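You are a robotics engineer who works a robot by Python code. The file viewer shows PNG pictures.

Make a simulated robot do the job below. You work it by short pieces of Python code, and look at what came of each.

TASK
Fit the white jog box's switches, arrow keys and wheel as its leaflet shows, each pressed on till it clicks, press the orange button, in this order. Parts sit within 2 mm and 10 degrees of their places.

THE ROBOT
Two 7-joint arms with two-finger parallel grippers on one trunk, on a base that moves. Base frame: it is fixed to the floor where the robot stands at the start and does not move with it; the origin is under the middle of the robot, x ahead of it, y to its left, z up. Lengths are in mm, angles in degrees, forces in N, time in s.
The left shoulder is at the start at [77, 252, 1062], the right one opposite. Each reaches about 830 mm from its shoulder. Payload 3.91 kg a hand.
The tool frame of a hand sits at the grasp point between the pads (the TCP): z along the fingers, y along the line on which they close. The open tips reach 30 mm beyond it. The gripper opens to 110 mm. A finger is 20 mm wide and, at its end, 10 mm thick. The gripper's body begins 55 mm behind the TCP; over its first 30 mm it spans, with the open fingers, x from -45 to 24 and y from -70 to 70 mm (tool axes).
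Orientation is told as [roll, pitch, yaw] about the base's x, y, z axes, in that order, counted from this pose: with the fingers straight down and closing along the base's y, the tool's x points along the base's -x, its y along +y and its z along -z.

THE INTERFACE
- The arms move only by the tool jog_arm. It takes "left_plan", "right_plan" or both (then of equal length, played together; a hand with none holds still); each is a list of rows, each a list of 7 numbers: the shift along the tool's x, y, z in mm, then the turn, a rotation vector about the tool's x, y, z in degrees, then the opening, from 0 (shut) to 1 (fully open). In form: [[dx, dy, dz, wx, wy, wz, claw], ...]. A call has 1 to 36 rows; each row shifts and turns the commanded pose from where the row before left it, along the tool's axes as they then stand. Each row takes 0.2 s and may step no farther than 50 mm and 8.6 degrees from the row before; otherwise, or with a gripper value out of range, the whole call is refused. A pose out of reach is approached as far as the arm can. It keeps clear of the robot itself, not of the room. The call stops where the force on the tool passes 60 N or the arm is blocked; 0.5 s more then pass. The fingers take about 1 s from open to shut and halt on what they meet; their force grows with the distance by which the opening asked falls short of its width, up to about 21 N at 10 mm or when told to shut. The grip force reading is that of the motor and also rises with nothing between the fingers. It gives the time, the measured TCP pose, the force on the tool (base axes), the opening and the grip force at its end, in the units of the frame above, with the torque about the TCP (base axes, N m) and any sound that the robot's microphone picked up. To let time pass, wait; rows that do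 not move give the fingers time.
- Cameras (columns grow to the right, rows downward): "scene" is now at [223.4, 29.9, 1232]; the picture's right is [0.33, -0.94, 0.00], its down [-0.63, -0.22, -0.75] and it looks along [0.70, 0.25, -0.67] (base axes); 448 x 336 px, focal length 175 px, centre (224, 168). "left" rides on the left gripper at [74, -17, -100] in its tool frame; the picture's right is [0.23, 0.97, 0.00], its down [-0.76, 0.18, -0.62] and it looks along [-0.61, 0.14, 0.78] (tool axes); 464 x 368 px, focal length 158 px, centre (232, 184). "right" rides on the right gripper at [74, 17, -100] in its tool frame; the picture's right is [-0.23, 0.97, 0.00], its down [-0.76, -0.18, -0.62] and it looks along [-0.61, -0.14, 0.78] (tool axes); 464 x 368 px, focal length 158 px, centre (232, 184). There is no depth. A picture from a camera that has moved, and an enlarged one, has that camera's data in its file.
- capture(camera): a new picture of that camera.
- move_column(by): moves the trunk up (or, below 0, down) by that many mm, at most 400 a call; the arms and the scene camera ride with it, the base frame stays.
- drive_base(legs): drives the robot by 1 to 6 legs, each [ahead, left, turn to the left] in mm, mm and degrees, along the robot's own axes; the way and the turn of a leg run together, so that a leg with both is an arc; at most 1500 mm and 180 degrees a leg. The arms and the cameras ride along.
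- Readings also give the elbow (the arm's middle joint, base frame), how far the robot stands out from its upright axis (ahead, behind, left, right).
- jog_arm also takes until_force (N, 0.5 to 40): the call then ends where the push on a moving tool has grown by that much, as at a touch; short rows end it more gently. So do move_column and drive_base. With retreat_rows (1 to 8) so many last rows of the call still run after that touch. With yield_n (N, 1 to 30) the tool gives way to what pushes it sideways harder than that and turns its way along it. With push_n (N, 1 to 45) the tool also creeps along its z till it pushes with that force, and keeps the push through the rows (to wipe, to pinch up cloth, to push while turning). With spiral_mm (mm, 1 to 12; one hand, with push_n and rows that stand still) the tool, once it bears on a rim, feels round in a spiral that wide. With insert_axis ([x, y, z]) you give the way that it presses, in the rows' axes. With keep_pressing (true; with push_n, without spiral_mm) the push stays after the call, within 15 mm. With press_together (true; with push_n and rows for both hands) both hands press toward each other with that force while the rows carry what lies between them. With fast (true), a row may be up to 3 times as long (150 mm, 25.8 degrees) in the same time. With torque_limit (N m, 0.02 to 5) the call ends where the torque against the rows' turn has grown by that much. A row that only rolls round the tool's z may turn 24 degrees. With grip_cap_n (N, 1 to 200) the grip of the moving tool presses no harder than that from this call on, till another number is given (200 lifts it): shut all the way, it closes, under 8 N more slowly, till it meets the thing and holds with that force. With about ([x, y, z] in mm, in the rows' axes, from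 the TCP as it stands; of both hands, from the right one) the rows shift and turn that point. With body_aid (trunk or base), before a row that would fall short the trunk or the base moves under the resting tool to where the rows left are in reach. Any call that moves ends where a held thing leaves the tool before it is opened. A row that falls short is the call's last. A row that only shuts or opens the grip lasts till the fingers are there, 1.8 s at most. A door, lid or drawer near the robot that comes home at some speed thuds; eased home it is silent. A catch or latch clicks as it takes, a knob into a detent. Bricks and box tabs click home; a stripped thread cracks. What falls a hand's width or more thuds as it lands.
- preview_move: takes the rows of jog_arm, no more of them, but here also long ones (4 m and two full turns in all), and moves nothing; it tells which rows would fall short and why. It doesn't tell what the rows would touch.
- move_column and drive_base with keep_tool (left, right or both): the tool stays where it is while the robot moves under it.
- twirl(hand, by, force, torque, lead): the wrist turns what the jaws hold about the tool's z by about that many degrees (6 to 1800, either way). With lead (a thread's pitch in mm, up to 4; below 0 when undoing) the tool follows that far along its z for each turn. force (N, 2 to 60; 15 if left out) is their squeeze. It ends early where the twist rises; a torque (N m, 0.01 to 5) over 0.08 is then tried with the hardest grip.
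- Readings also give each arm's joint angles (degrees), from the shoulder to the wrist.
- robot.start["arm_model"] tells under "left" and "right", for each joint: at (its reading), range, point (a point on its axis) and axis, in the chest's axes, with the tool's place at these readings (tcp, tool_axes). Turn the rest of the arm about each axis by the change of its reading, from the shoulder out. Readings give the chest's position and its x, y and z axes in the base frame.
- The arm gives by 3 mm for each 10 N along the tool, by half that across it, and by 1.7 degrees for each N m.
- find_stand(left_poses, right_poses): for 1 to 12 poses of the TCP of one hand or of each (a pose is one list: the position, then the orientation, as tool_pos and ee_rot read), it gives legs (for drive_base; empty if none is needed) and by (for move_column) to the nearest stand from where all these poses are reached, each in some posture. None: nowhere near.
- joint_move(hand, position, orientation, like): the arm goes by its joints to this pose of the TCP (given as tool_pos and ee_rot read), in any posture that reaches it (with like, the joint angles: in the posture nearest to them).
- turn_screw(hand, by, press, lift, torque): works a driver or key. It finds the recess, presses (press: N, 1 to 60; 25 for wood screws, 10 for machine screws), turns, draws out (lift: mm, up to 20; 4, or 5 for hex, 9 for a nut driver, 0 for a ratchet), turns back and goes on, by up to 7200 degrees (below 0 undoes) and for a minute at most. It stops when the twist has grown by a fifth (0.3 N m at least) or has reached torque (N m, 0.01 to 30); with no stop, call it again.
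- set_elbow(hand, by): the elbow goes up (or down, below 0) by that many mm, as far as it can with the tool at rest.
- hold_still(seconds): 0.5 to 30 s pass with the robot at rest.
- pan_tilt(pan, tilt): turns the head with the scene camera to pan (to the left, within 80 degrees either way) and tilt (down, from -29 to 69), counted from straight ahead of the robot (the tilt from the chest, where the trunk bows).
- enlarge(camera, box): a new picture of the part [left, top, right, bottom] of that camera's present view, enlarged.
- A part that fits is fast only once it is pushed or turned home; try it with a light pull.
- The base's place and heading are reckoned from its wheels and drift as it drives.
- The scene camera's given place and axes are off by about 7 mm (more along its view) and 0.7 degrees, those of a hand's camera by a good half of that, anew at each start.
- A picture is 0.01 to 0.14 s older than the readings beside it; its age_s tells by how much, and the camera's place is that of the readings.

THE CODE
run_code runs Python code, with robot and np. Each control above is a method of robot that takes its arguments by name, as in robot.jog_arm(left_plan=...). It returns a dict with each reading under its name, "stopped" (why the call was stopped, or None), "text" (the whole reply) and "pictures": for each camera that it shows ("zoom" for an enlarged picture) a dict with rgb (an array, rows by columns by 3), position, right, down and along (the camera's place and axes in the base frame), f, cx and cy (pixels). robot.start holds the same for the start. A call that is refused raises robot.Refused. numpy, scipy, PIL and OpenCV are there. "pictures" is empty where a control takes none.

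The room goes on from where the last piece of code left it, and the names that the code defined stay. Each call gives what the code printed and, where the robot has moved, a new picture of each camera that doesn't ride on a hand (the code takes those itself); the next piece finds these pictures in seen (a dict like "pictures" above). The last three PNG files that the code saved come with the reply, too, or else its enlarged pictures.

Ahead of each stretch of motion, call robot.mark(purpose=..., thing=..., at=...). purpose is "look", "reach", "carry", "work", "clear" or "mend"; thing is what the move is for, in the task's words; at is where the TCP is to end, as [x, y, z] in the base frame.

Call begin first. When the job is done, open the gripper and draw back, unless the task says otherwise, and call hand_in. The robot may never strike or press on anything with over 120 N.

Request:
begin()

```text
The code runs in /workdir/runs/start0.
time: 0.0
left_tool_pos: [490.1, 160.6, 1113.7]
left_ee_rot: [0.0, -0.1, 0.0]
left_contact_force: [0.2, -0.1, 0.1]
left_torque: [-0.01, 0.02, 0.01]
left_grip_width: 110.0
left_finger_force: 0.0
left_joint angles: [140.7, 31.9, -73.0, 92.5, -71.5, 115.2, -112.8]
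left_elbow: [356.6, 401.1, 1163.5]
right_tool_pos: [333.4, -149.0, 1033.4]
right_ee_rot: [0.1, 0.0, 0.0]
right_contact_force: [1.5, -0.2, -0.4]
right_torque: [-0.01, 0.04, -0.01]
right_grip_width: 110.2
right_finger_force: 0.0
right_joint angles: [122.8, 34.6, -55.6, 131.0, -65.2, 115.2, -77.9]
right_elbow: [362.6, -419.1, 1080.6]
trunk travel left (down, up): [-325.0, 189.0]
robot x, y, heading: [-3.1, 0.3, 0.1]
stands out: [537.0, 311.0, 478.0, 497.0]
chest position: [59.4, -0.4, 1072.5]
chest axes: [[0.8457, 0.0, -0.5337], [0.0, 1.0, 0.0], [0.5337, 0.0, 0.8457]]
head pan, tilt: [19.4, 41.8]
at 0 s; pictures: scene
```

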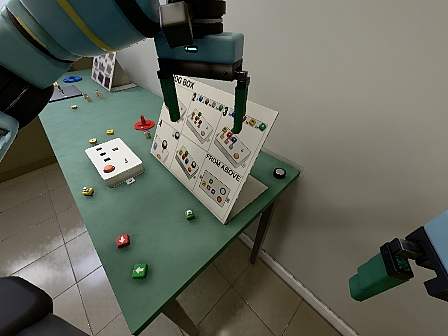

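```python
from PIL import Image
import json
def sv(p,name,scale=1):
    im=Image.fromarray(np.asarray(p['rgb']).astype(np.uint8))
    if scale!=1: im=im.resize((int(im.width*scale),int(im.height*scale)),Image.LANCZOS)
    im.save(name)
print(robot.start.keys())
for k,v in robot.start.items():
    if k not in('pictures','text'): print(k,v)
print({k:v for k,v in robot.start['pictures']['scene'].items() if k!='rgb'})
r=robot.capture(camera='left'); sv(r['pictures']['left'],'l.png',2)
print({k:v for k,v in r['pictures']['left'].items() if k!='rgb'})
r=robot.capture(camera='right'); sv(r['pictures']['right'],'r.png',2)
r=robot.enlarge(camera='scene',box=[140,70,290,230]); sv(r['pictures']['zoom'],'z.png',1)
print({k:v for k,v in r['pictures']['zoom'].items() if k!='rgb'}, r['pictures']['zoom']['rgb'].shape)
```

```text
dict_keys(['stopped', 'text', 'time', 'left_tool_pos', 'left_ee_rot', 'left_contact_force', 'left_torque', 'left_grip_width', 'left_finger_force', 'left_joint angles', 'left_elbow', 'right_tool_pos', 'right_ee_rot', 'right_contact_force', 'right_torque', 'right_grip_width', 'right_finger_force', 'right_joint angles', 'right_elbow', 'trunk travel left (down, up)', 'robot x, y, heading', 'stands out', 'chest position', 'chest axes', 'head pan, tilt', 'pictures', 'arm_model'])
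stopped None
time 0.0
left_tool_pos [490.1, 160.6, 1113.7]
left_ee_rot [0.0, -0.1, 0.0]
left_contact_force [0.2, -0.1, 0.1]
left_torque [-0.01, 0.02, 0.01]
left_grip_width 110.0
left_finger_force 0.0
left_joint angles [140.7, 31.9, -73.0, 92.5, -71.5, 115.2, -112.8]
left_elbow [356.6, 401.1, 1163.5]
right_tool_pos [333.4, -149.0, 1033.4]
right_ee_rot [0.1, 0.0, 0.0]
right_contact_force [1.5, -0.2, -0.4]
right_torque [-0.01, 0.04, -0.01]
right_grip_width 110.2
right_finger_force 0.0
right_joint angles [122.8, 34.6, -55.6, 131.0, -65.2, 115.2, -77.9]
right_elbow [362.6, -419.1, 1080.6]
trunk travel left (down, up) [-325.0, 189.0]
robot x, y, heading [-3.1, 0.3, 0.1]
stands out [537.0, 311.0, 478.0, 497.0]
chest position [59.4, -0.4, 1072.5]
chest axes [[0.8457, 0.0, -0.5337], [0.0, 1.0, 0.0], [0.5337, 0.0, 0.8457]]
head pan, tilt [19.4, 41.8]
arm_model {'left': {'at': [140.73, 31.9, -72.98, 92.52, -71.46, 115.16, -112.75], 'range': [[-66.0, 170.0], [-23.0, 147.0], [-147.0, 147.0], [2.0, 144.0], [-164.0, 164.0], [-115.0, 115.0], [-172.0, 172.0]], 'point': [[20.0, 182.0, 0.0], [20.0, 252.0, 0.0], [73.7, 304.8, 65.6], [201.6, 403.5, 236.0], [224.7, 336.2, 310.3], [239.2, 162.0, 424.5], [268.6, 162.0, 378.0]], 'axis': [[0.0, -1.0, 0.0], [-0.7742, 0.0, 0.6329], [-0.5374, -0.5284, -0.6573], [0.8382, -0.2485, -0.4855], [-0.0694, 0.8343, -0.547], [0.7794, 0.3876, 0.4923], [-0.5341, 0.0002, 0.8454]], 'slides': [False, False, False, False, False, False, False], 'tcp': [340.7, 161.9, 263.9], 'tool_axes': [[-0.8454, -0.0009, -0.5341], [-0.0007, 1.0, -0.0006], [0.5341, -0.0002, -0.8454]]}, 'right': {'at': [122.82, 34.65, -55.56, 131.02, -65.18, 115.16, -77.86], 'range': [[-66.0, 170.0], [-23.0, 147.0], [-147.0, 147.0], [2.0, 144.0], [-164.0, 164.0], [-115.0, 115.0], [-172.0, 172.0]], 'point':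 [[20.0, -182.0, 0.0], [20.0, -252.0, 0.0], [89.0, -308.8, 44.5], [252.7, -420.8, 170.3], [232.0, -333.4, 220.1], [151.0, -148.5, 273.9], [180.4, -148.5, 227.4]], 'axis': [[0.0, -1.0, 0.0], [0.542, 0.0, -0.8404], [0.6914, -0.5685, 0.4459], [-0.7172, -0.4653, 0.5188], [-0.3877, 0.885, 0.2577], [-0.8266, -0.2101, -0.5221], [0.534, -0.0003, -0.8455]], 'slides': [False, False, False, False, False, False, False], 'tcp': [252.4, -148.5, 113.2], 'tool_axes': [[-0.8455, 0.0002, -0.534], [0.0003, 1.0, -0.0002], [0.534, -0.0003, -0.8455]]}}
{'position': array([ 223.4,   29.9, 1232. ]), 'right': array([ 0.3327, -0.943 ,  0.    ]), 'down': array([-0.6281, -0.2216, -0.7459]), 'along': array([ 0.7034,  0.2482, -0.666 ]), 'f': 175.4, 'cx': 224.0, 'cy': 168.0, 'age_s': 0.044}
{'position': array([ 415.1,  144.7, 1213.8]), 'right': array([-0.2273,  0.9738, -0.001 ]), 'down': array([0.7612, 0.1783, 0.6235]), 'along': array([ 0.6074,  0.141 , -0.7819]), 'f': 158.5, 'cx': 232.0, 'cy': 184.0, 'age_s': 0.039}
{'position': array([ 223.4,   29.9, 1232. ]), 'right': array([ 0.3327, -0.943 ,  0.    ]), 'down': array([-0.6281, -0.2216, -0.7459]), 'along': array([ 0.7034,  0.2482, -0.666 ]), 'f': 368.4, 'cx': 242.9, 'cy': 205.8, 'age_s': 0.044} (336, 448, 3)
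at 0 s; pictures: l.png, r.png, z.png
```

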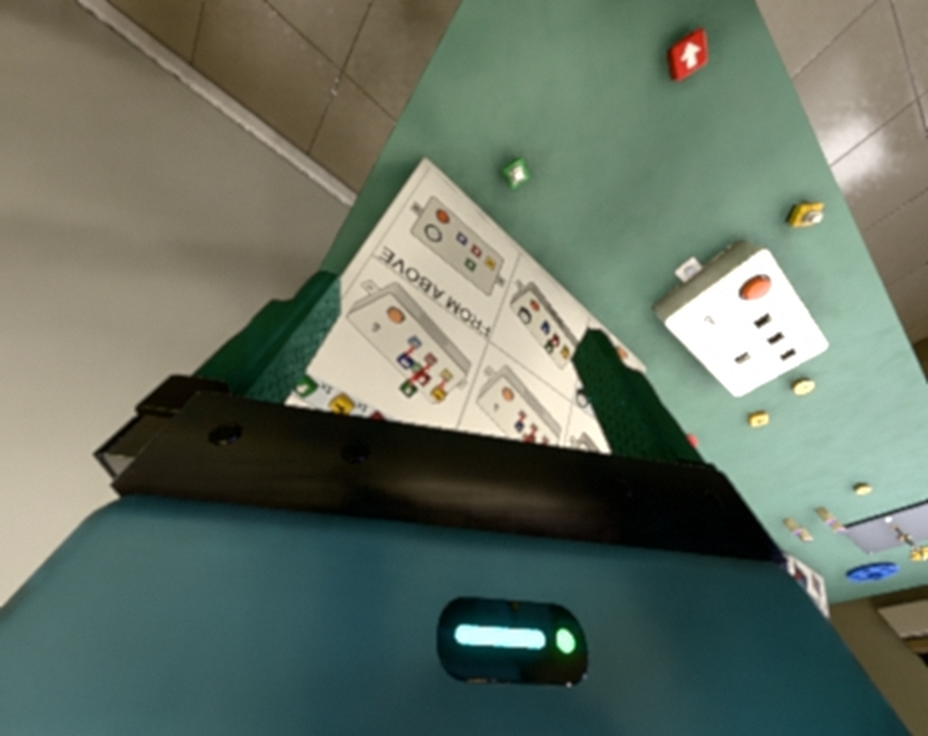

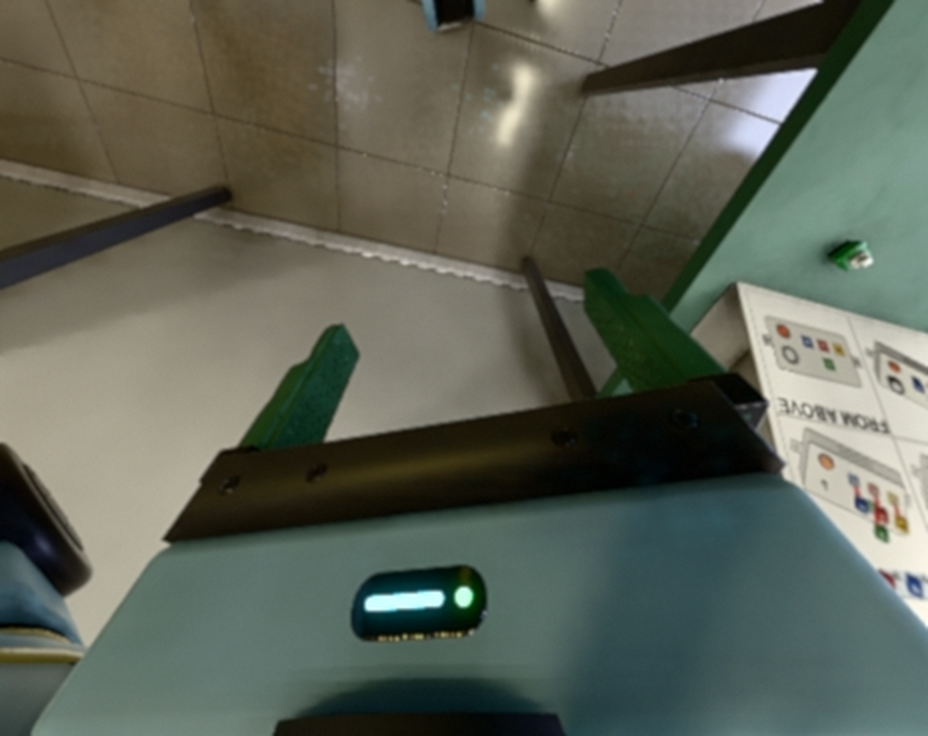

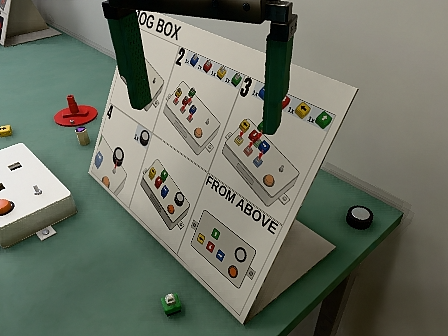

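```python
def zoom(cam,box,name=None,scale=2):
    r=robot.enlarge(camera=cam,box=list(map(float,box))); p=r['pictures']['zoom']
    if name: sv(p,name,scale)
    return p
p=zoom('scene',[185,85,265,145],'a.png')
p=zoom('scene',[180,140,260,200],'b.png')
p=zoom('scene',[145,110,225,170],'c.png')
```

```text
at 0 s; pictures: a.png, b.png, c.png
```

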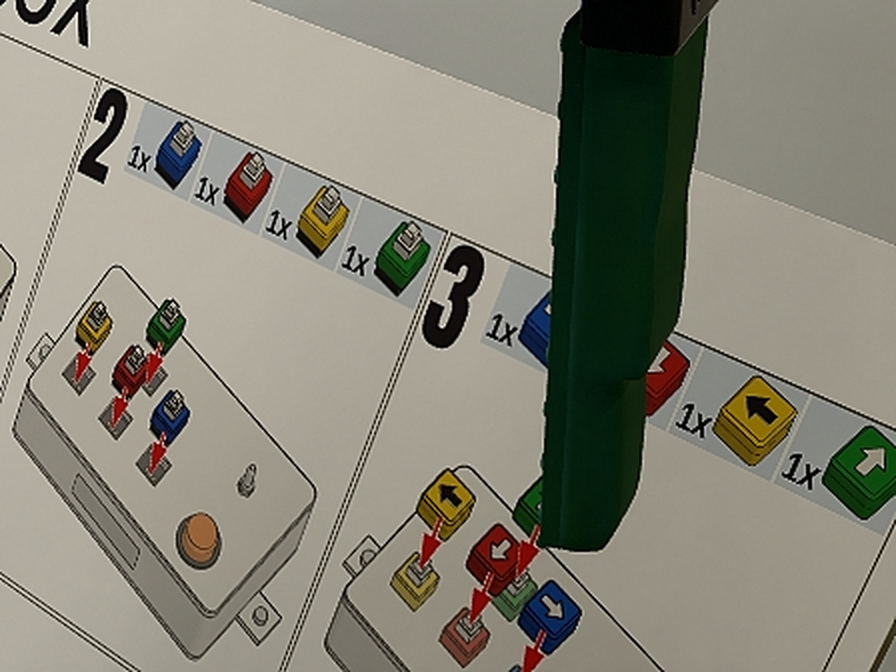

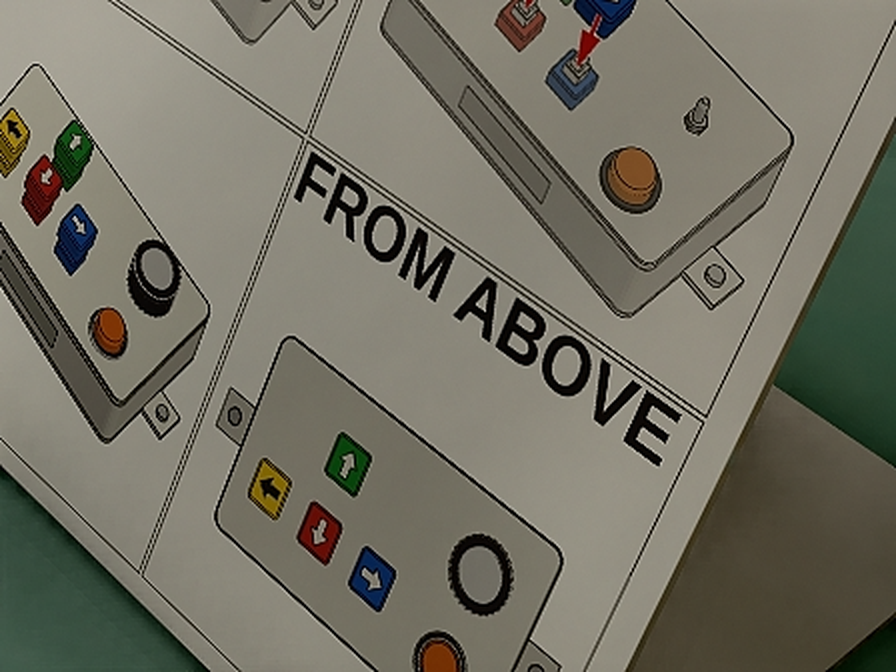

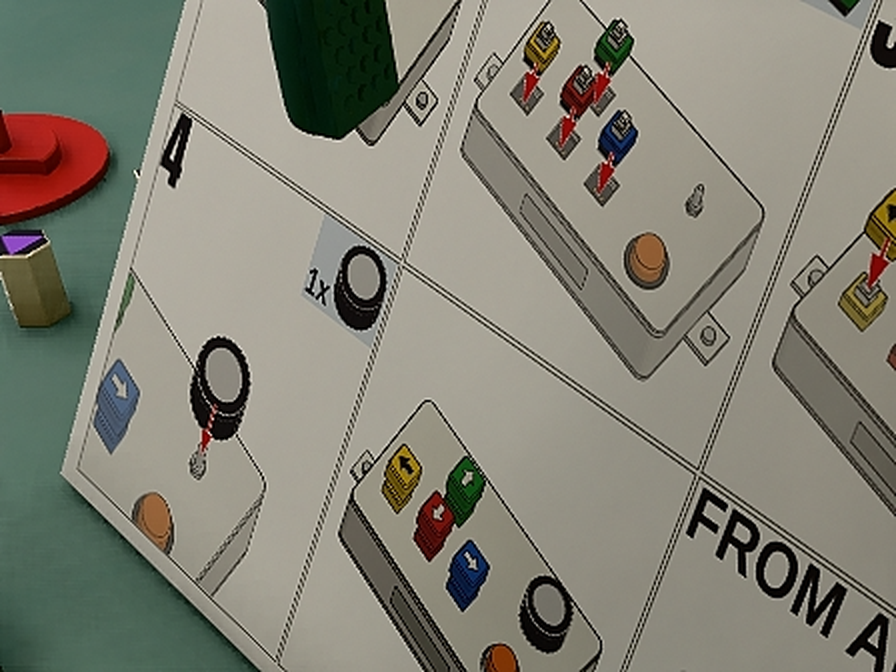

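```python
p=zoom('scene',[70,125,160,200],'a.png')
p=zoom('scene',[100,190,220,290],'b.png')
p=zoom('scene',[50,60,170,150],'c.png')
```

```text
at 0 s; pictures: a.png, b.png, c.png
```

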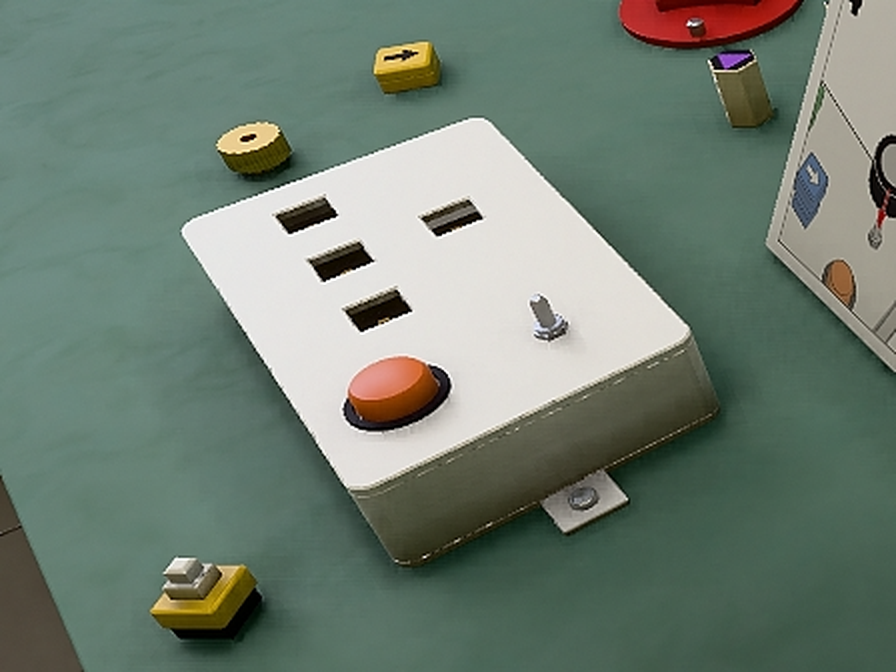

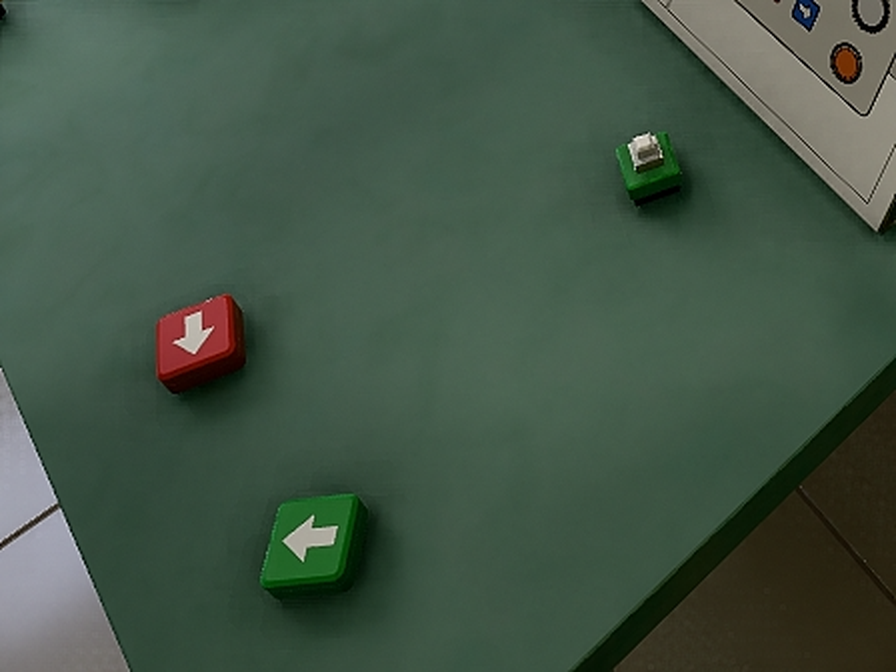

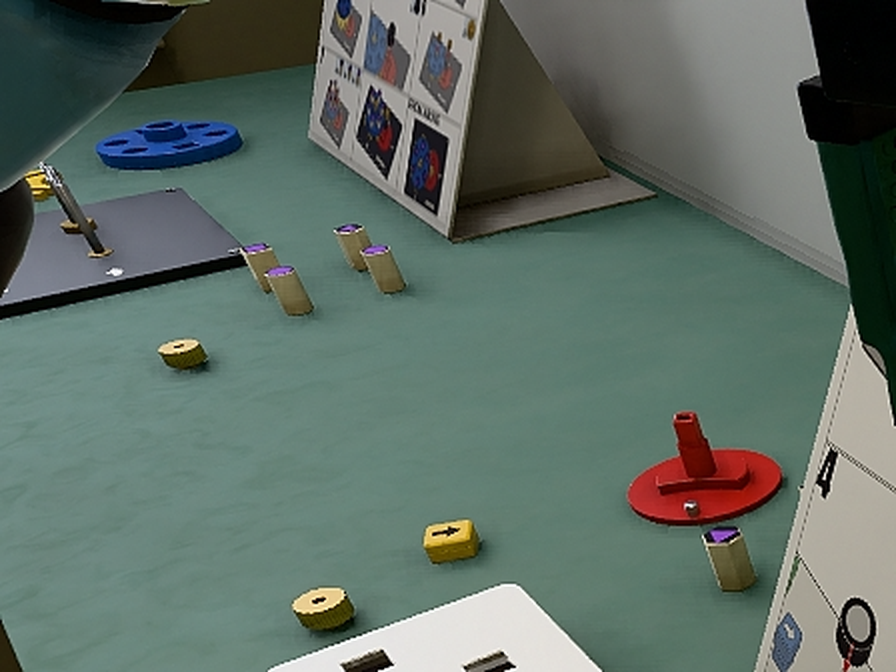

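```python
from scipy.spatial.transform import Rotation as Rot
def ray(p,u,v):
    d=np.array(p['along'])+np.array(p['right'])*(u-p['cx'])/p['f']+np.array(p['down'])*(v-p['cy'])/p['f']
    return np.array(p['position'],float),d/np.linalg.norm(d)
def onz(p,u,v,z):
    o,d=ray(p,u,v); return o+d*(z-o[2])/d[2]
def proj(p,X):
    d=np.array(X,float)-np.array(p['position']); zz=d@np.array(p['along'])
    return np.stack([p['cx']+p['f']*(d@np.array(p['right']))/zz, p['cy']+p['f']*(d@np.array(p['down']))/zz],-1)
def tri(rays):
    A=np.zeros((3,3));b=np.zeros(3)
    for o,d in rays:
        M=np.eye(3)-np.outer(d,d);A+=M;b+=M@o
    X=np.linalg.solve(A,b)
    return X,[round(float(np.linalg.norm(np.cross(X-o,d))),1) for o,d in rays]
np.set_printoptions(precision=1,suppress=True)
S0=robot.capture(camera='scene')['pictures']['scene']
L0=robot.capture(camera='left')['pictures']['left']
R0=robot.capture(camera='right')['pictures']['right']
pairs={'redkey':((122,240),(345,27)),'greensw':((189,213),(258,87)),'orange':((109,168),(378,143.5)),'yelsw':((88,190),(404,107)),'yelkey':((110,132),(379,209)),'leafcorner':((224,224),(213,79))}
for k,(a,b) in pairs.items(): print(k,tri([ray(S0,*a),ray(L0,*b)]))
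print(tri([ray(S0,189,213),ray(R0,427,127)]))
for k,uv in {'near corner':(134,334),'right corner':(299,171),'left edge':(40,118),'wheel':(279,172),'leaf br':(268,187),'gkey':(140,270)}.items():
    print(k,[onz(S0,*uv,z) for z in (850,)])
p=zoom('left',[300,100,464,300],'a.png')
p=zoom('scene',[240,150,310,205],'b.png')
p=zoom('right',[0,0,232,184],'c.png')
```

```text
redkey (array([329.3, 327.9, 822.7]), [0.8, 0.8])
greensw (array([449.6, 209.3, 825.1]), [0.7, 0.7])
orange (array([490.7, 509.2, 865.5]), [1.7, 1.7])
yelsw (array([412.7, 524.3, 840. ]), [2.2, 2.2])
yelkey (array([698.9, 731.5, 837.1]), [1.9, 1.9])
leafcorner (array([459.3, 113. , 808.1]), [0.2, 0.2])
(array([447.2, 208.4, 828.7]), [0.0, 0.0])
near corner [array([206.2, 175.3, 850. ])]
right corner [array([693.3, -59.5, 850. ])]
left edge [array([ 672.9, 1125.8,  850. ])]
wheel [array([667.1,   0.5, 850. ])]
leaf br [array([591.1,  23.6, 850. ])]
gkey [array([285.5, 228.2, 850. ])]
at 0 s; pictures: a.png, b.png, c.png
```

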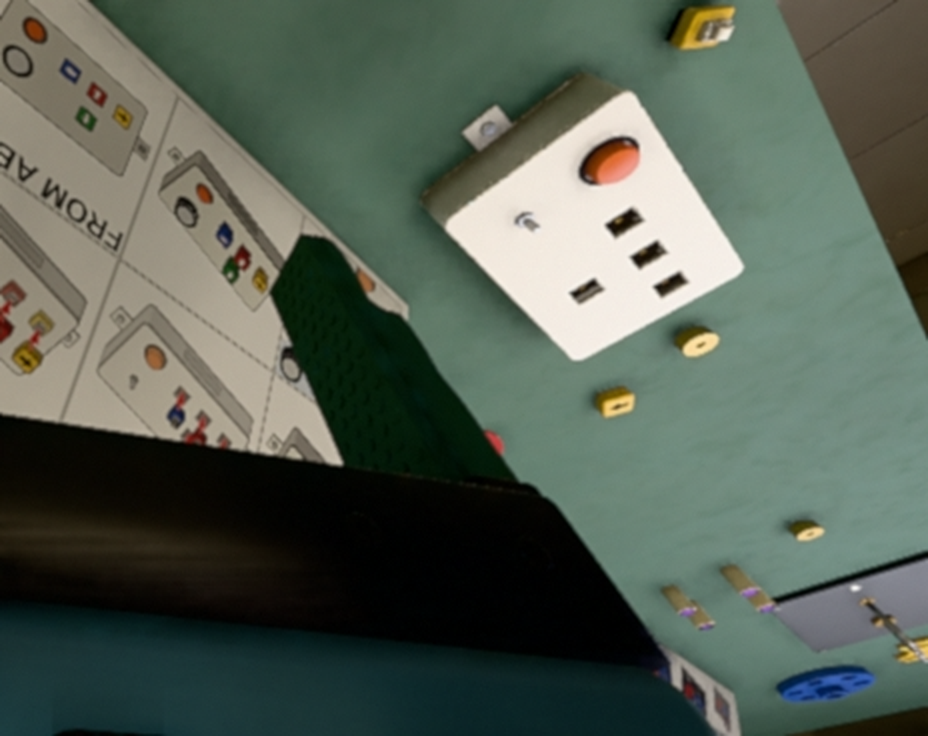

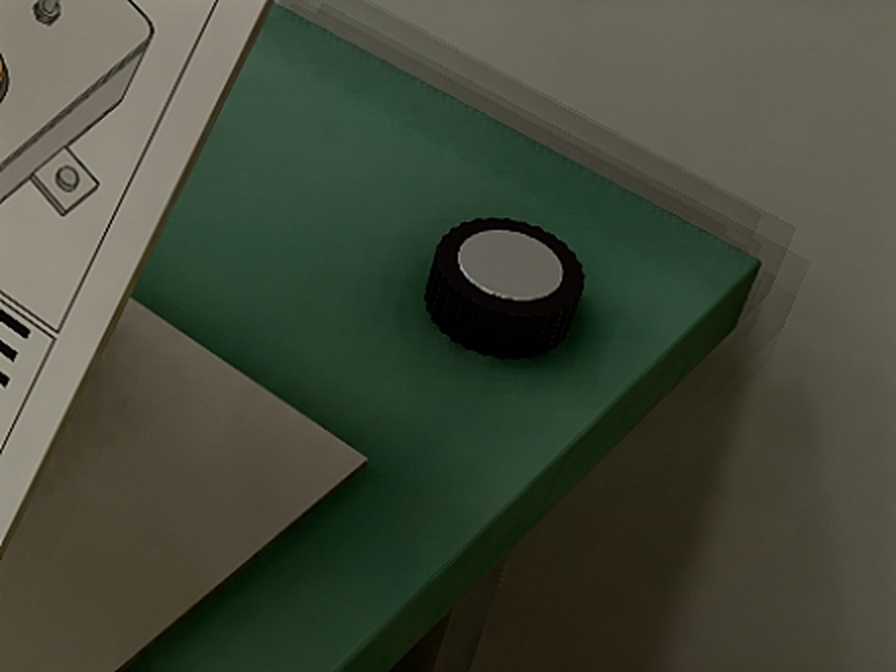

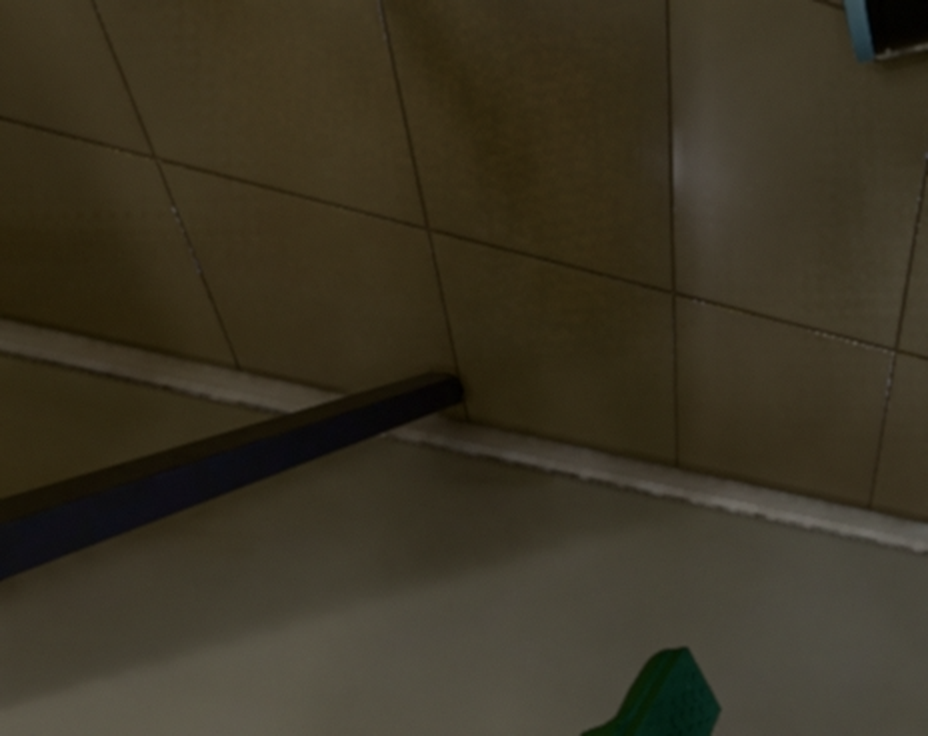

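```python
robot.mark(purpose='look',thing='switches and arrow keys',at=[490,161,1114])
r=robot.pan_tilt(pan=-65,tilt=15)
print(r['text'])
S1=robot.capture(camera='scene')['pictures']['scene']; sv(S1,'a.png',2)
```

```text
time: 2.0
left_tool_pos: [490.1, 160.6, 1113.7]
left_ee_rot: [0.0, -0.1, 0.0]
left_contact_force: [-1.5, 0.1, -0.6]
left_torque: [-0.01, -0.03, 0.01]
left_grip_width: 110.0
left_finger_force: 0.1
left_joint angles: [140.7, 31.9, -73.0, 92.5, -71.5, 115.2, -112.8]
left_elbow: [356.6, 401.1, 1163.5]
right_tool_pos: [333.4, -149.0, 1033.4]
right_ee_rot: [0.1, 0.0, 0.0]
right_contact_force: [-0.2, 0.4, -0.2]
right_torque: [0.02, 0.02, -0.01]
right_grip_width: 110.2
right_finger_force: 0.1
right_joint angles: [122.8, 34.6, -55.6, 131.0, -65.2, 115.2, -77.9]
right_elbow: [362.6, -419.1, 1080.6]
trunk travel left (down, up): [-325.0, 189.0]
robot x, y, heading: [-3.1, 0.3, 0.1]
stands out: [537.0, 311.0, 478.0, 497.0]
chest position: [59.4, -0.4, 1072.5]
chest axes: [[0.8457, 0.0, -0.5336], [0.0, 1.0, 0.0], [0.5336, 0.0, 0.8457]]
head pan, tilt: [-65.0, 14.9]
at 2 s; pictures: scene, a.png
```

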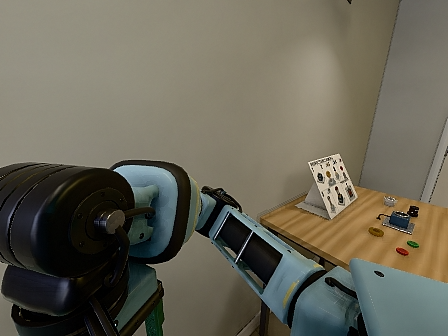

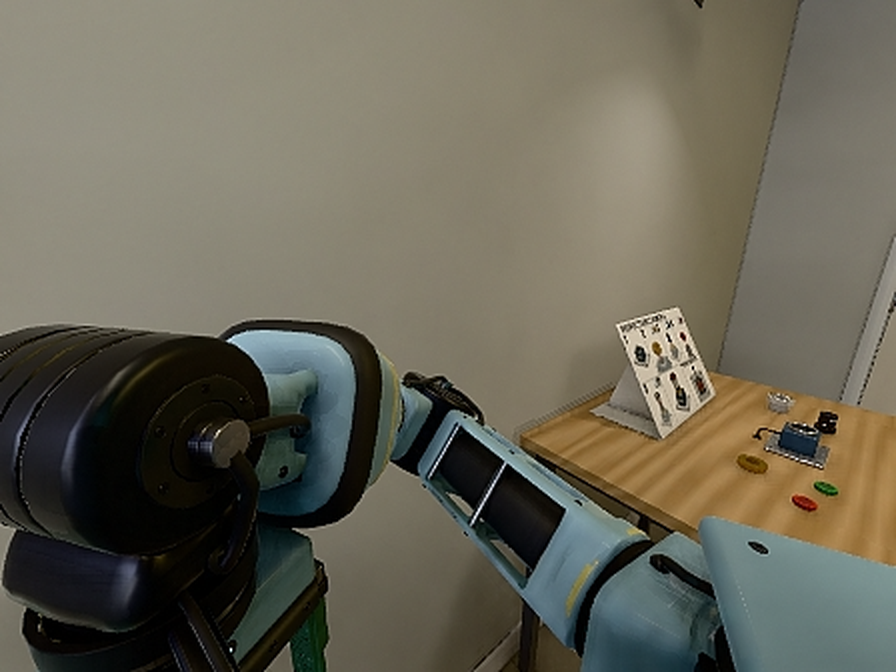

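```python
r=robot.pan_tilt(pan=72,tilt=35)
S2=robot.capture(camera='scene')['pictures']['scene']; sv(S2,'a.png',2)
print({k:v for k,v in S2.items() if k!='rgb'})
```

```text
{'position': array([ 168.1,   90. , 1242.9]), 'right': array([ 1. , -0.3,  0. ]), 'down': array([-0.2, -0.5, -0.8]), 'along': array([ 0.3,  0.8, -0.6]), 'f': 175.4, 'cx': 224.0, 'cy': 168.0, 'age_s': 0.025}
at 5 s; pictures: scene, a.png
```

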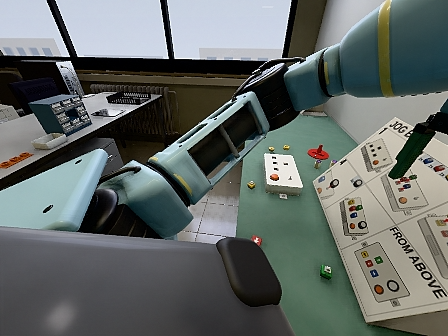

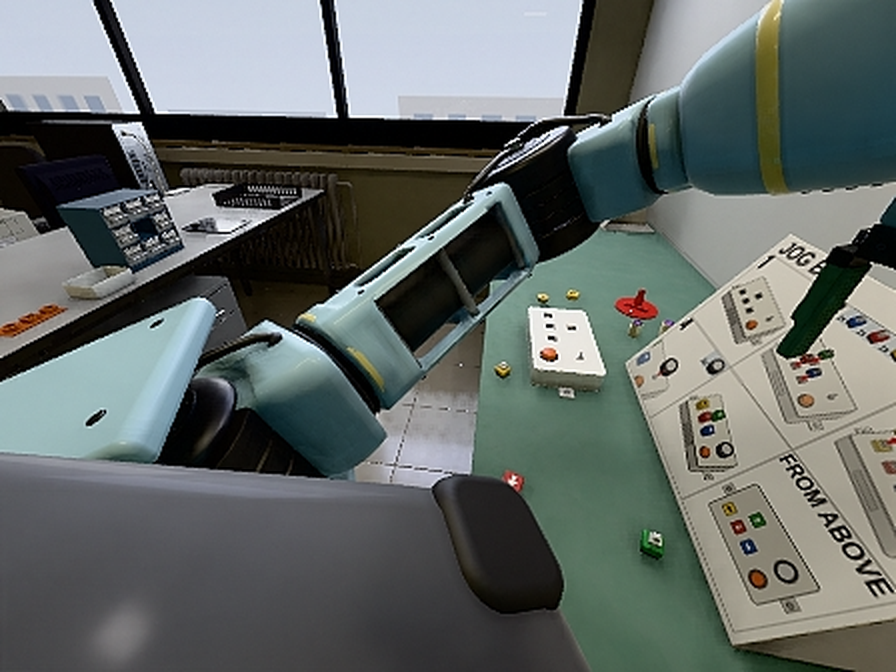

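```python
p=zoom('scene',[340,115,430,185],'a.png')
p=zoom('scene',[240,130,350,210],'b.png')
p=zoom('scene',[345,225,435,320],'c.png')
```

```text
at 5 s; pictures: a.png, b.png, c.png
```

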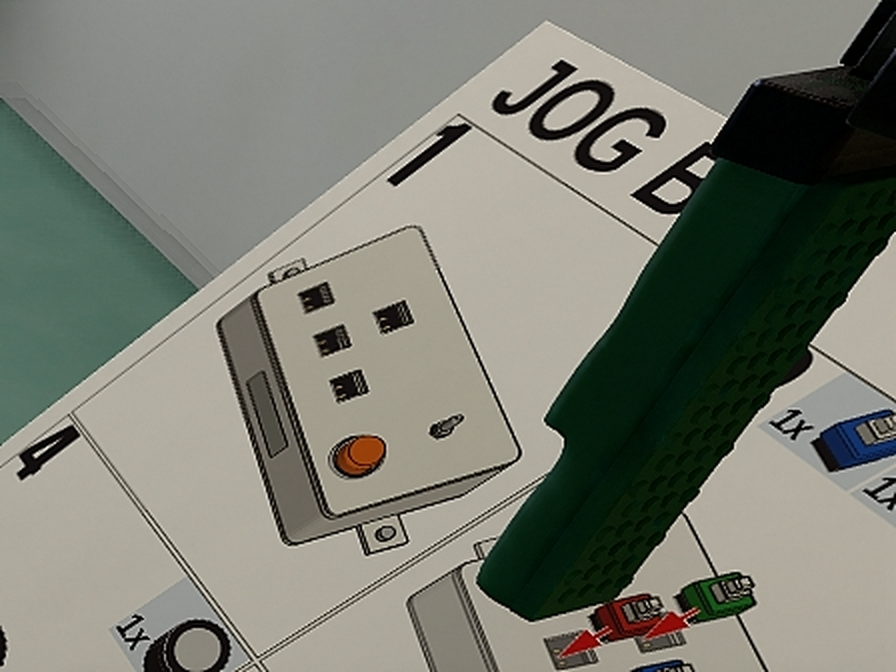

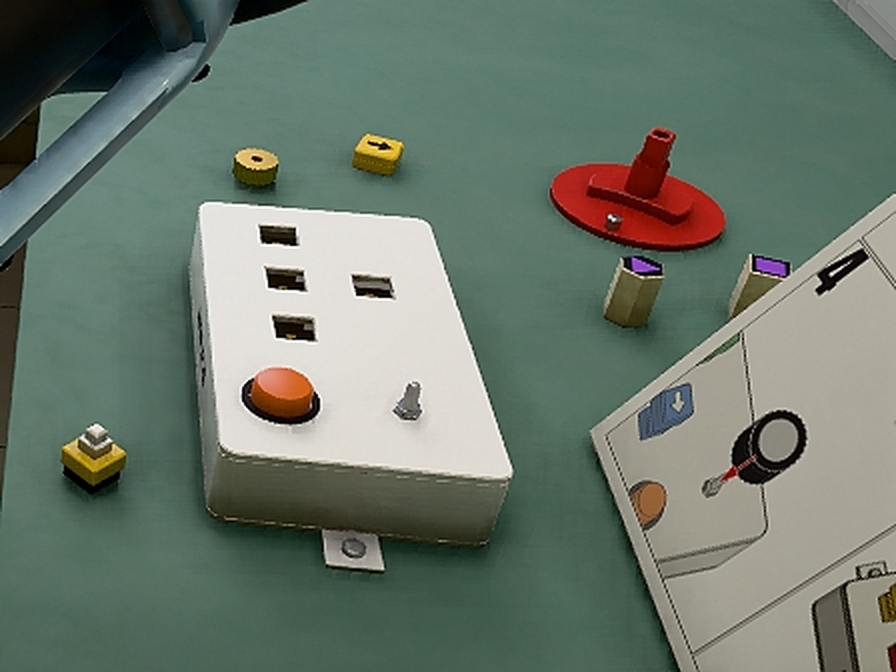

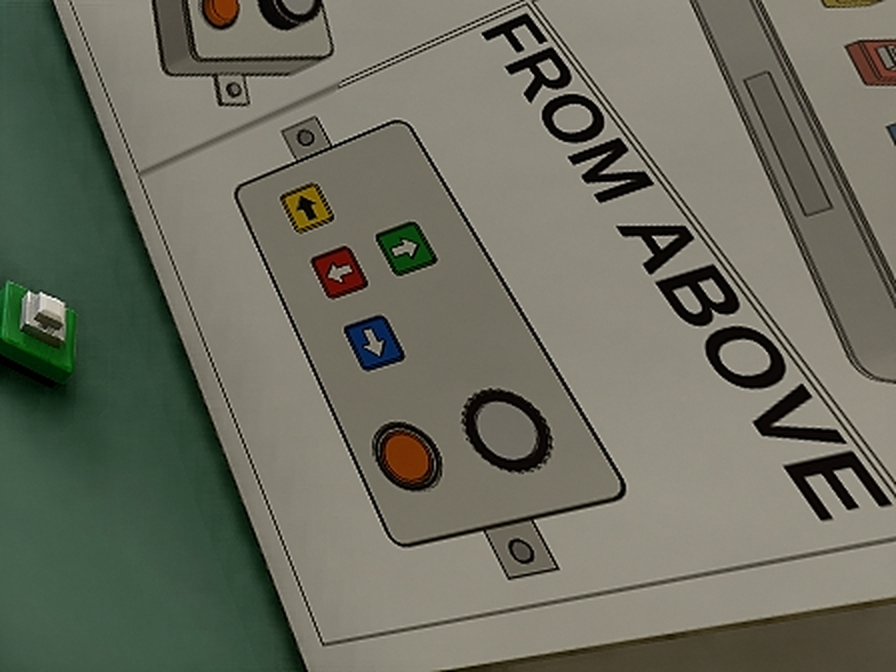

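```python
np.set_printoptions(precision=2,suppress=True)
zt=815
for k,(p,uv) in {'near corner':(S0,(134,334)),'right corner':(S0,(299,171)),'left edge':(S0,(40,118)),'edge S2 a':(S2,(236.5,235)),'edge S2 b':(S2,(245,141)),'wheel':(S0,(279,174)),'leaf br':(S0,(268,187)),'leaf fr':(S0,(224,224)),'leaf fl':(S0,(151,153)),'gkey':(S0,(140,272)),'edge L':(L0,(378,0)),'edge L2':(L0,(463,186))}.items():
    print(k,onz(p,*uv,zt))
print('desk',[onz(S2,*uv,750) for uv in [(0,176),(162,95),(100,93)]])
print('leaf top',tri([ray(S0,279,111),ray(R0,393,238)]))
print('leaf top left',tri([ray(S2,395,118),ray(S0,166,70)]))
p=zoom('scene',[0,60,224,228],'a.png')
p=zoom('left',[364,200,464,320],'b.png')
```

```text
near corner [204.63 188.67 815.  ]
right corner [736.34 -67.67 815.  ]
left edge [ 714.04 1226.16  815.  ]
edge S2 a [290.61 354.38 815.  ]
edge S2 b [545.93 878.46 815.  ]
wheel [697.52  -3.31 815.  ]
leaf br [624.78  23.   815.  ]
leaf fr [455.33 111.74 815.  ]
leaf fl [651.78 486.65 815.  ]
gkey [287.99 243.77 815.  ]
edge L [286.55 364.67 815.  ]
edge L2 [562.04 948.21 815.  ]
desk [array([-612.41, 1017.38,  750.  ]), array([ 151.92, 2448.39,  750.  ]), array([-584.51, 2802.31,  750.  ])]
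leaf top (array([ 497.33,   30.69, 1065.47]), [48.2, 48.2])
leaf top left (array([ 630.9 ,  326.22, 1119.72]), [4.6, 4.6])
at 5 s; pictures: a.png, b.png
```

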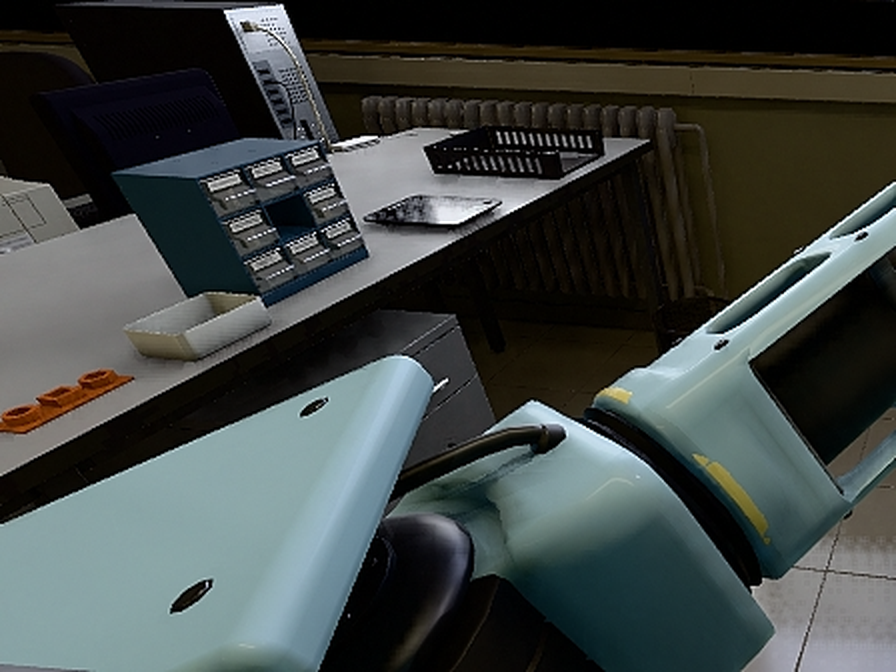

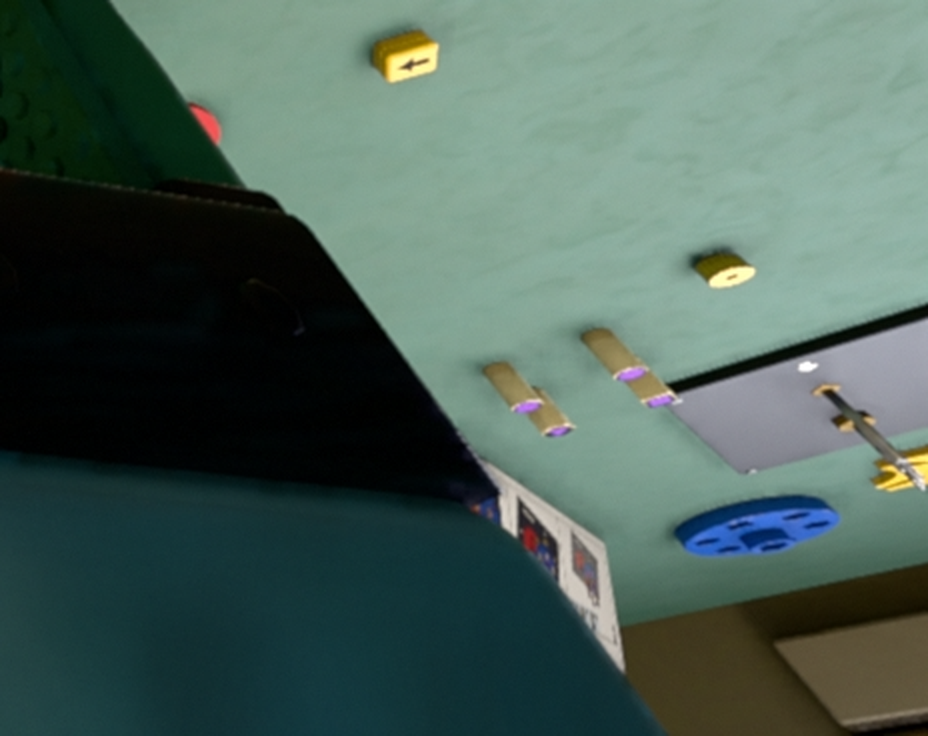

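```python
R0m=np.diag([-1.,1,-1])
def rpy2R(e): return Rot.from_euler('xyz',e,degrees=True).as_matrix()@R0m
def R2rpy(R): return Rot.from_matrix(R@R0m).as_euler('xyz',degrees=True)
TH=np.radians(-26.1); Nn=np.array([np.cos(TH),np.sin(TH),0]); Uu=np.array([-np.sin(TH),np.cos(TH),0]); C0=np.array([204.6,188.7,0])
def nu(X): X=np.array(X,float); return np.array([(X-C0)@Nn,(X-C0)@Uu,X[2]])
def xy(n,u,z): return C0+n*Nn+u*Uu+np.array([0,0,z])
def onplane(p,u,v,P0,nrm):
    o,d=ray(p,u,v); return o+d*((P0-o)@nrm)/(d@nrm)
a=onz(S0,224,224,815); b=onz(S0,151,153,815); e=(b-a)/np.linalg.norm(b-a)
print(nu(a),nu(b),np.linalg.norm(b-a))
tr=onplane(S0,279,111,a,e); print('top right',nu(tr),np.linalg.norm(tr-a))
tl=onplane(S2,395,118,b,e); print('top left',nu(tl),np.linalg.norm(tl-b))
print('back',nu(onz(S0,268,187,815)),'wheel',nu(onz(S0,279,172,828)))
# wall foot
for uv in [(255,252),(330,310)]: print('wall foot',nu(onz(S0,*uv,0)))
for uv in [(20,90),(200,132),(280,148)]: print('wall foot R',nu(onz(R0,*uv,0)))
print('leg',nu(onz(R0,293,42,0)),nu(onz(R0,264,130,0)),nu(onz(S0,252,263,0)),nu(onz(R0,114,97,0)))
print('wheel of base',onz(R0,227,10,60))
for k,(p,uv,z) in {'redkey':(S0,(122,240),826),'gkey':(S0,(140,270),826),'gsw':(S0,(189,213),830),'ysw':(S0,(88,190),830),'ykey':(S0,(110,132),826),'orange':(S0,(109,168),860)}.items(): print(k,nu(onz(p,*uv,z)),onz(p,*uv,z))
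print(nu([0,0,0]))
```

```text
[259.02  41.19 815.  ] [270.5 464.3 815. ] 423.26365221426624
top right [ 415.92   36.94 1076.7 ] 305.1618510749244
top left [ 432.51  459.9  1069.53] 301.7466834478453
back [450.23  36.05 815.  ] wheel [521.86  44.21 828.  ]
wall foot [598.67  83.48   0.  ]
wall foot [ 645.61 -401.9     0.  ]
wall foot R [  640.06 -1512.24     0.  ]
wall foot R [ 655.63 -395.25    0.  ]
wall foot R [643.23 222.17   0.  ]
leg [55.88 39.71  0.  ] [538.    52.55   0.  ] [528.54  53.43   0.  ] [ 551.28 -951.78    0.  ]
wheel of base [  88.54 -115.48   60.  ]
redkey [ 51.65 176.61 826.  ] [328.68 324.58 826.  ]
gkey [ 53.3   83.99 826.  ] [289.41 240.67 826.  ]
gsw [208.83 123.63 830.  ] [446.52 207.85 830.  ]
ysw [ 39.44 403.31 830.  ] [417.45 533.53 830.  ]
ykey [208.98 724.65 826.  ] [711.07 747.52 826.  ]
orange [117.24 419.53 860.  ] [494.45 513.88 860.  ]
[-100.72 -259.47    0.  ]
at 5 s; pictures: none, as the robot has not moved
```

```python
from scipy.spatial.transform import Slerp
ST={'r':robot.start}
def upd(r):
    if 'left_tool_pos' in r: ST['r']=r
    return r
def pose(h):
    r=ST['r']; return np.array(r[h+'_tool_pos'],float), rpy2R(r[h+'_ee_rot'])
CL={'left':1.0,'right':1.0}
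def Rdown(yaw,tilt=0,side=0):
    # yaw about base z; tilt: fingers swing toward the way the camera looks (-x of tool)
    return Rot.from_euler('z',yaw,degrees=True).as_matrix()@Rot.from_euler('y',-tilt,degrees=True).as_matrix()@Rot.from_euler('x',side,degrees=True).as_matrix()@R0m
def path(h,wps,v=40.,w=7.5,start=None,n=None,rad=40.):
    """wps: list of (pos,R,claw). Smooth path, rounded corners, eased ends. returns poses list"""
    p0,Rs=start if start is not None else pose(h)
    P=[np.array(p0,float)]+[np.array(x[0],float) for x in wps]
    RR=[Rs]
    for x in wps: RR.append(x[1] if x[1] is not None else RR[-1])
    cc=[CL[h]]
    for x in wps: cc.append(x[2] if len(x)>2 and x[2] is not None else cc[-1])
    L=[max(np.linalg.norm(P[i+1]-P[i])/v, np.degrees(Rot.from_matrix(RR[i].T@RR[i+1]).magnitude())/w,1e-3) for i in range(len(P)-1)]
    s=np.concatenate([[0],np.cumsum(L)]); T=s[-1]
    sl=Slerp(s,Rot.from_matrix(np.array(RR)))
    Pa=np.array(P)
    def lin(t): return np.array([np.interp(t,s,Pa[:,k]) for k in range(3)])
    def at(t):
        q=lin(t)
        for i in range(1,len(P)-1):
            a=min(rad/v,L[i-1]*.45,L[i]*.45)
            if abs(t-s[i])<a:
                k=(t-s[i]+a)/(2*a); q=(1-k)**2*lin(s[i]-a)+2*k*(1-k)*P[i]+k*k*lin(s[i]+a)
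        return q
    N=n or int(np.ceil(T+min(1.5,T*0.5)))
    N=max(N,1)
    ta=min(max(N-T,0),N/2) if n is None else min(1.5,N/2,max(N-T,0))
    vm=T/(N-ta)
    def prof(k):
        if ta<=0: return T*k/N
        if k<ta: return vm*k*k/(2*ta)
        if k>N-ta: return T-vm*(N-k)**2/(2*ta)
        return vm*(k-ta/2)
    out=[]
    for k in range(1,N+1):
        t=min(max(prof(k),0),T)
        out.append((at(t),sl([t]).as_matrix()[0],float(np.interp(t,s,cc))))
    return out
def torows(h,poses,start=None):
    p,R=start if start is not None else pose(h); rows=[]
    for q,Q,c in poses:
        rows.append([float(x) for x in list(R.T@(q-p))+list(Rot.from_matrix(R.T@Q).as_rotvec(degrees=True))+[min(1,max(0,c))]])
        p,R=q,Q
    return rows
def brief(r,hs=('left','right')):
    print('t',r.get('time'),'stopped:',r.get('stopped'))
    for h in hs:
        print(h,r[h+'_tool_pos'],r[h+'_ee_rot'],'F',r[h+'_contact_force'],'T',r[h+'_torque'],'w',r[h+'_grip_width'],r[h+'_finger_force'],'J',r[h+'_joint angles'],'E',r[h+'_elbow'])
    known=('time:','left_','right_','trunk travel','robot x','stands out','chest ','head pan')
    ex=[l for l in r['text'].split('\n') if not l.startswith(known)]
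    if ex: print('  >>',' | '.join(ex))
def prev(h,wps,**k):
    rows=torows(h,path(h,wps,**k)); r=robot.preview_move(**{h+'_plan':rows}); print(len(rows),'rows:',r['text']); return r
def go(h,wps,opts={},tail=0,quiet=False,**k):
    rows=torows(h,path(h,wps,**k)); rows+= [[0,0,0,0,0,0,rows[-1][6]]]*tail
    while rows:
        r=upd(robot.jog_arm(**{h+'_plan':rows[:36]},**opts)); CL[h]=rows[:36][-1][6]; rows=rows[36:]
        if r['stopped']: break
    if not quiet: brief(r,(h,))
    return r
upd(r)
print(R2rpy(Rdown(64,30)),Rdown(64,30)[:,2]@Uu)
prev('right',[(xy(510,-90,970),Rdown(60,28),0.6)])
prev('right',[(xy(510,-90,970),Rdown(60,28),0.6),(xy(522,44,900),Rdown(60,0),.6),(xy(522,44,846),Rdown(60,0),.6)])
prev('right',[(xy(510,-90,970),Rdown(45,28),0.6),(xy(522,44,900),Rdown(45,0),.6),(xy(522,44,846),Rdown(45,0),.6)])
```

```text
[  0. -30.  64.] 0.4999992384566438
11 rows: right hand would fall short: row 9, 10, 11 (row 9: joint 7 at its end (1 is at the shoulder); short by 10.0 mm and 2.0 degrees; another posture of the arm reaches the last pose; with body_aid the robot looks for a place from which the rows are in reach)
16 rows: right hand would fall short: row 9, 10, 11, 12, 13, 14 (row 9: joint 7 at its end (1 is at the shoulder); short by 13.0 mm and 3.0 degrees; no clear posture reaches the last pose from here; it does with the base 100.0 mm ahead and 0.0 to the left; it does with the tool turned by [26.0, -15.0, 0.0] degrees about the base axes; with body_aid the robot looks for a place from which the rows are in reach)
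15 rows: right hand would fall short: row 11, 12, 13, 14 (row 11: joint 7 at its end (1 is at the shoulder); short by 40.0 mm and 7.0 degrees; no clear posture reaches the last pose from here; it does with the base 100.0 mm ahead and 0.0 to the left; it does with the tool turned by [21.0, -21.0, 0.0] degrees about the base axes; with body_aid the robot looks for a place from which the rows are in reach)
at 5 s; pictures: scene
```

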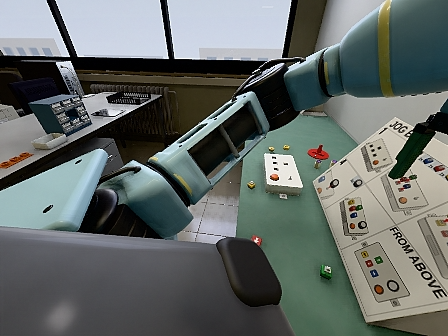

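```python
from scipy.optimize import least_squares
AM=robot.start['arm_model']
def fk(h,q,chest=None):
    m=AM[h]; R=np.eye(3); t=np.zeros(3); pts=[]
    for i in range(7):
        a=np.array(m['axis'][i]); a=a/np.linalg.norm(a); p=np.array(m['point'][i])
        pts.append(R@p+t)
        Ri=Rot.from_rotvec(a*np.radians(q[i]-m['at'][i])).as_matrix()
        t=R@(p-Ri@p)+t; R=R@Ri
    cp,cA=chest if chest is not None else (np.array(ST['r']['chest position']),np.array(ST['r']['chest axes']).T)
    T=np.array(m['tool_axes']).T
    return cp+cA@(R@np.array(m['tcp'])+t), cA@R@T, np.array([cp+cA@x for x in pts])
for h in('left','right'):
    p,R,pts=fk(h,ST['r'][h+'_joint angles']); print(p,R2rpy(R)); print(pts)
def ik(h,p,R,q0=None,chest=None,wq=0.02):
    q0=np.array(q0 if q0 is not None else ST['r'][h+'_joint angles'],float); rg=np.array(AM[h]['range'])
    q0=np.clip(q0,rg[:,0]+.01,rg[:,1]-.01)
    def f(q):
        a,B,_=fk(h,q,chest)
        return np.concatenate([a-p,Rot.from_matrix(B@R.T).as_rotvec(degrees=True)*3,wq*(q-q0)])
    s=least_squares(f,q0,bounds=(rg[:,0],rg[:,1])); return s.x,np.linalg.norm(s.fun[:6])
for yaw in(-60,-26,0,20,40,60):
  for tilt in (0,20,35):
    q,e=ik('right',xy(510,-90,970),Rdown(yaw,tilt)); print(yaw,tilt,q.round(0),round(e,1),nu(fk('right',q)[2][3]).round(0))
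```

```text
[ 488.52  161.72 1113.59] [ 0.05 -0.01  0.04]
[[  76.31  181.6  1061.83]
 [  76.31  251.6  1061.83]
 [ 156.75  304.4  1088.61]
 [ 355.88  403.1  1164.36]
 [ 415.13  335.81 1214.81]
 [ 488.47  161.63 1303.57]
 [ 488.49  161.69 1248.56]]
[ 333.3  -148.8  1033.34] [-0.08  0.    0.05]
[[  76.31 -182.4  1061.83]
 [  76.31 -252.4  1061.83]
 [ 158.46 -309.13 1062.62]
 [ 364.14 -420.94 1081.57]
 [ 373.21 -333.51 1134.68]
 [ 333.39 -148.59 1223.35]
 [ 333.41 -148.65 1168.33]]
-60 0 [125.  17. -75.  65. -94. 105. -72.] 0.0 [ 402. -369. 1084.]
-60 20 [ 128.   14.  -83.   71. -106.  108.  -66.] 0.0 [ 395. -352. 1098.]
-60 35 [ 130.   11.  -90.   74. -114.  111.  -63.] 0.0 [ 389. -336. 1106.]
-26 0 [ 125.   17.  -76.   65.  -94.  105. -106.] 0.0 [ 402. -369. 1085.]
-26 20 [ 126.   20.  -81.   82. -108.  100.  -95.] 0.0 [ 406. -391. 1089.]
-26 35 [ 127.   22.  -86.   92. -120.   98.  -88.] 0.0 [ 407. -397. 1093.]
0 0 [ 125.   17.  -76.   65.  -94.  104. -132.] 0.0 [ 402. -369. 1086.]
0 20 [ 124.   25.  -78.   86. -107.   93. -121.] 0.0 [ 411. -416. 1079.]
0 35 [ 123.   29.  -81.   99. -120.   87. -112.] 0.0 [ 413. -442. 1073.]
20 0 [ 125.   17.  -77.   65.  -93.  104. -152.] 0.0 [ 402. -369. 1086.]
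20 20 [ 122.   27.  -75.   87. -103.   89. -142.] 0.0 [ 412. -430. 1070.]
20 35 [ 120.   34.  -75.  100. -115.   78. -135.] 0.0 [ 413. -468. 1055.]
40 0 [ 125.   17.  -77.   65.  -93.  104. -172.] 0.0 [ 401. -369. 1087.]
40 20 [ 120.   28.  -72.   85.  -99.   88. -165.] 0.0 [ 413. -436. 1060.]
40 35 [ 115.   36.  -69.   96. -105.   74. -161.] 0.0 [ 411. -480. 1037.]
60 0 [ 130.   22.  -86.   78.  -90.   96. -172.] 44.4 [ 405. -398. 1109.]
60 20 [ 130.   32.  -87.   90.  -90.   76. -172.] 34.5 [ 410. -456. 1104.]
60 35 [ 132.   39.  -93.   97.  -90.   57. -172.] 29.7 [ 407. -498. 1105.]
at 5 s; pictures: none, as the robot has not moved
```

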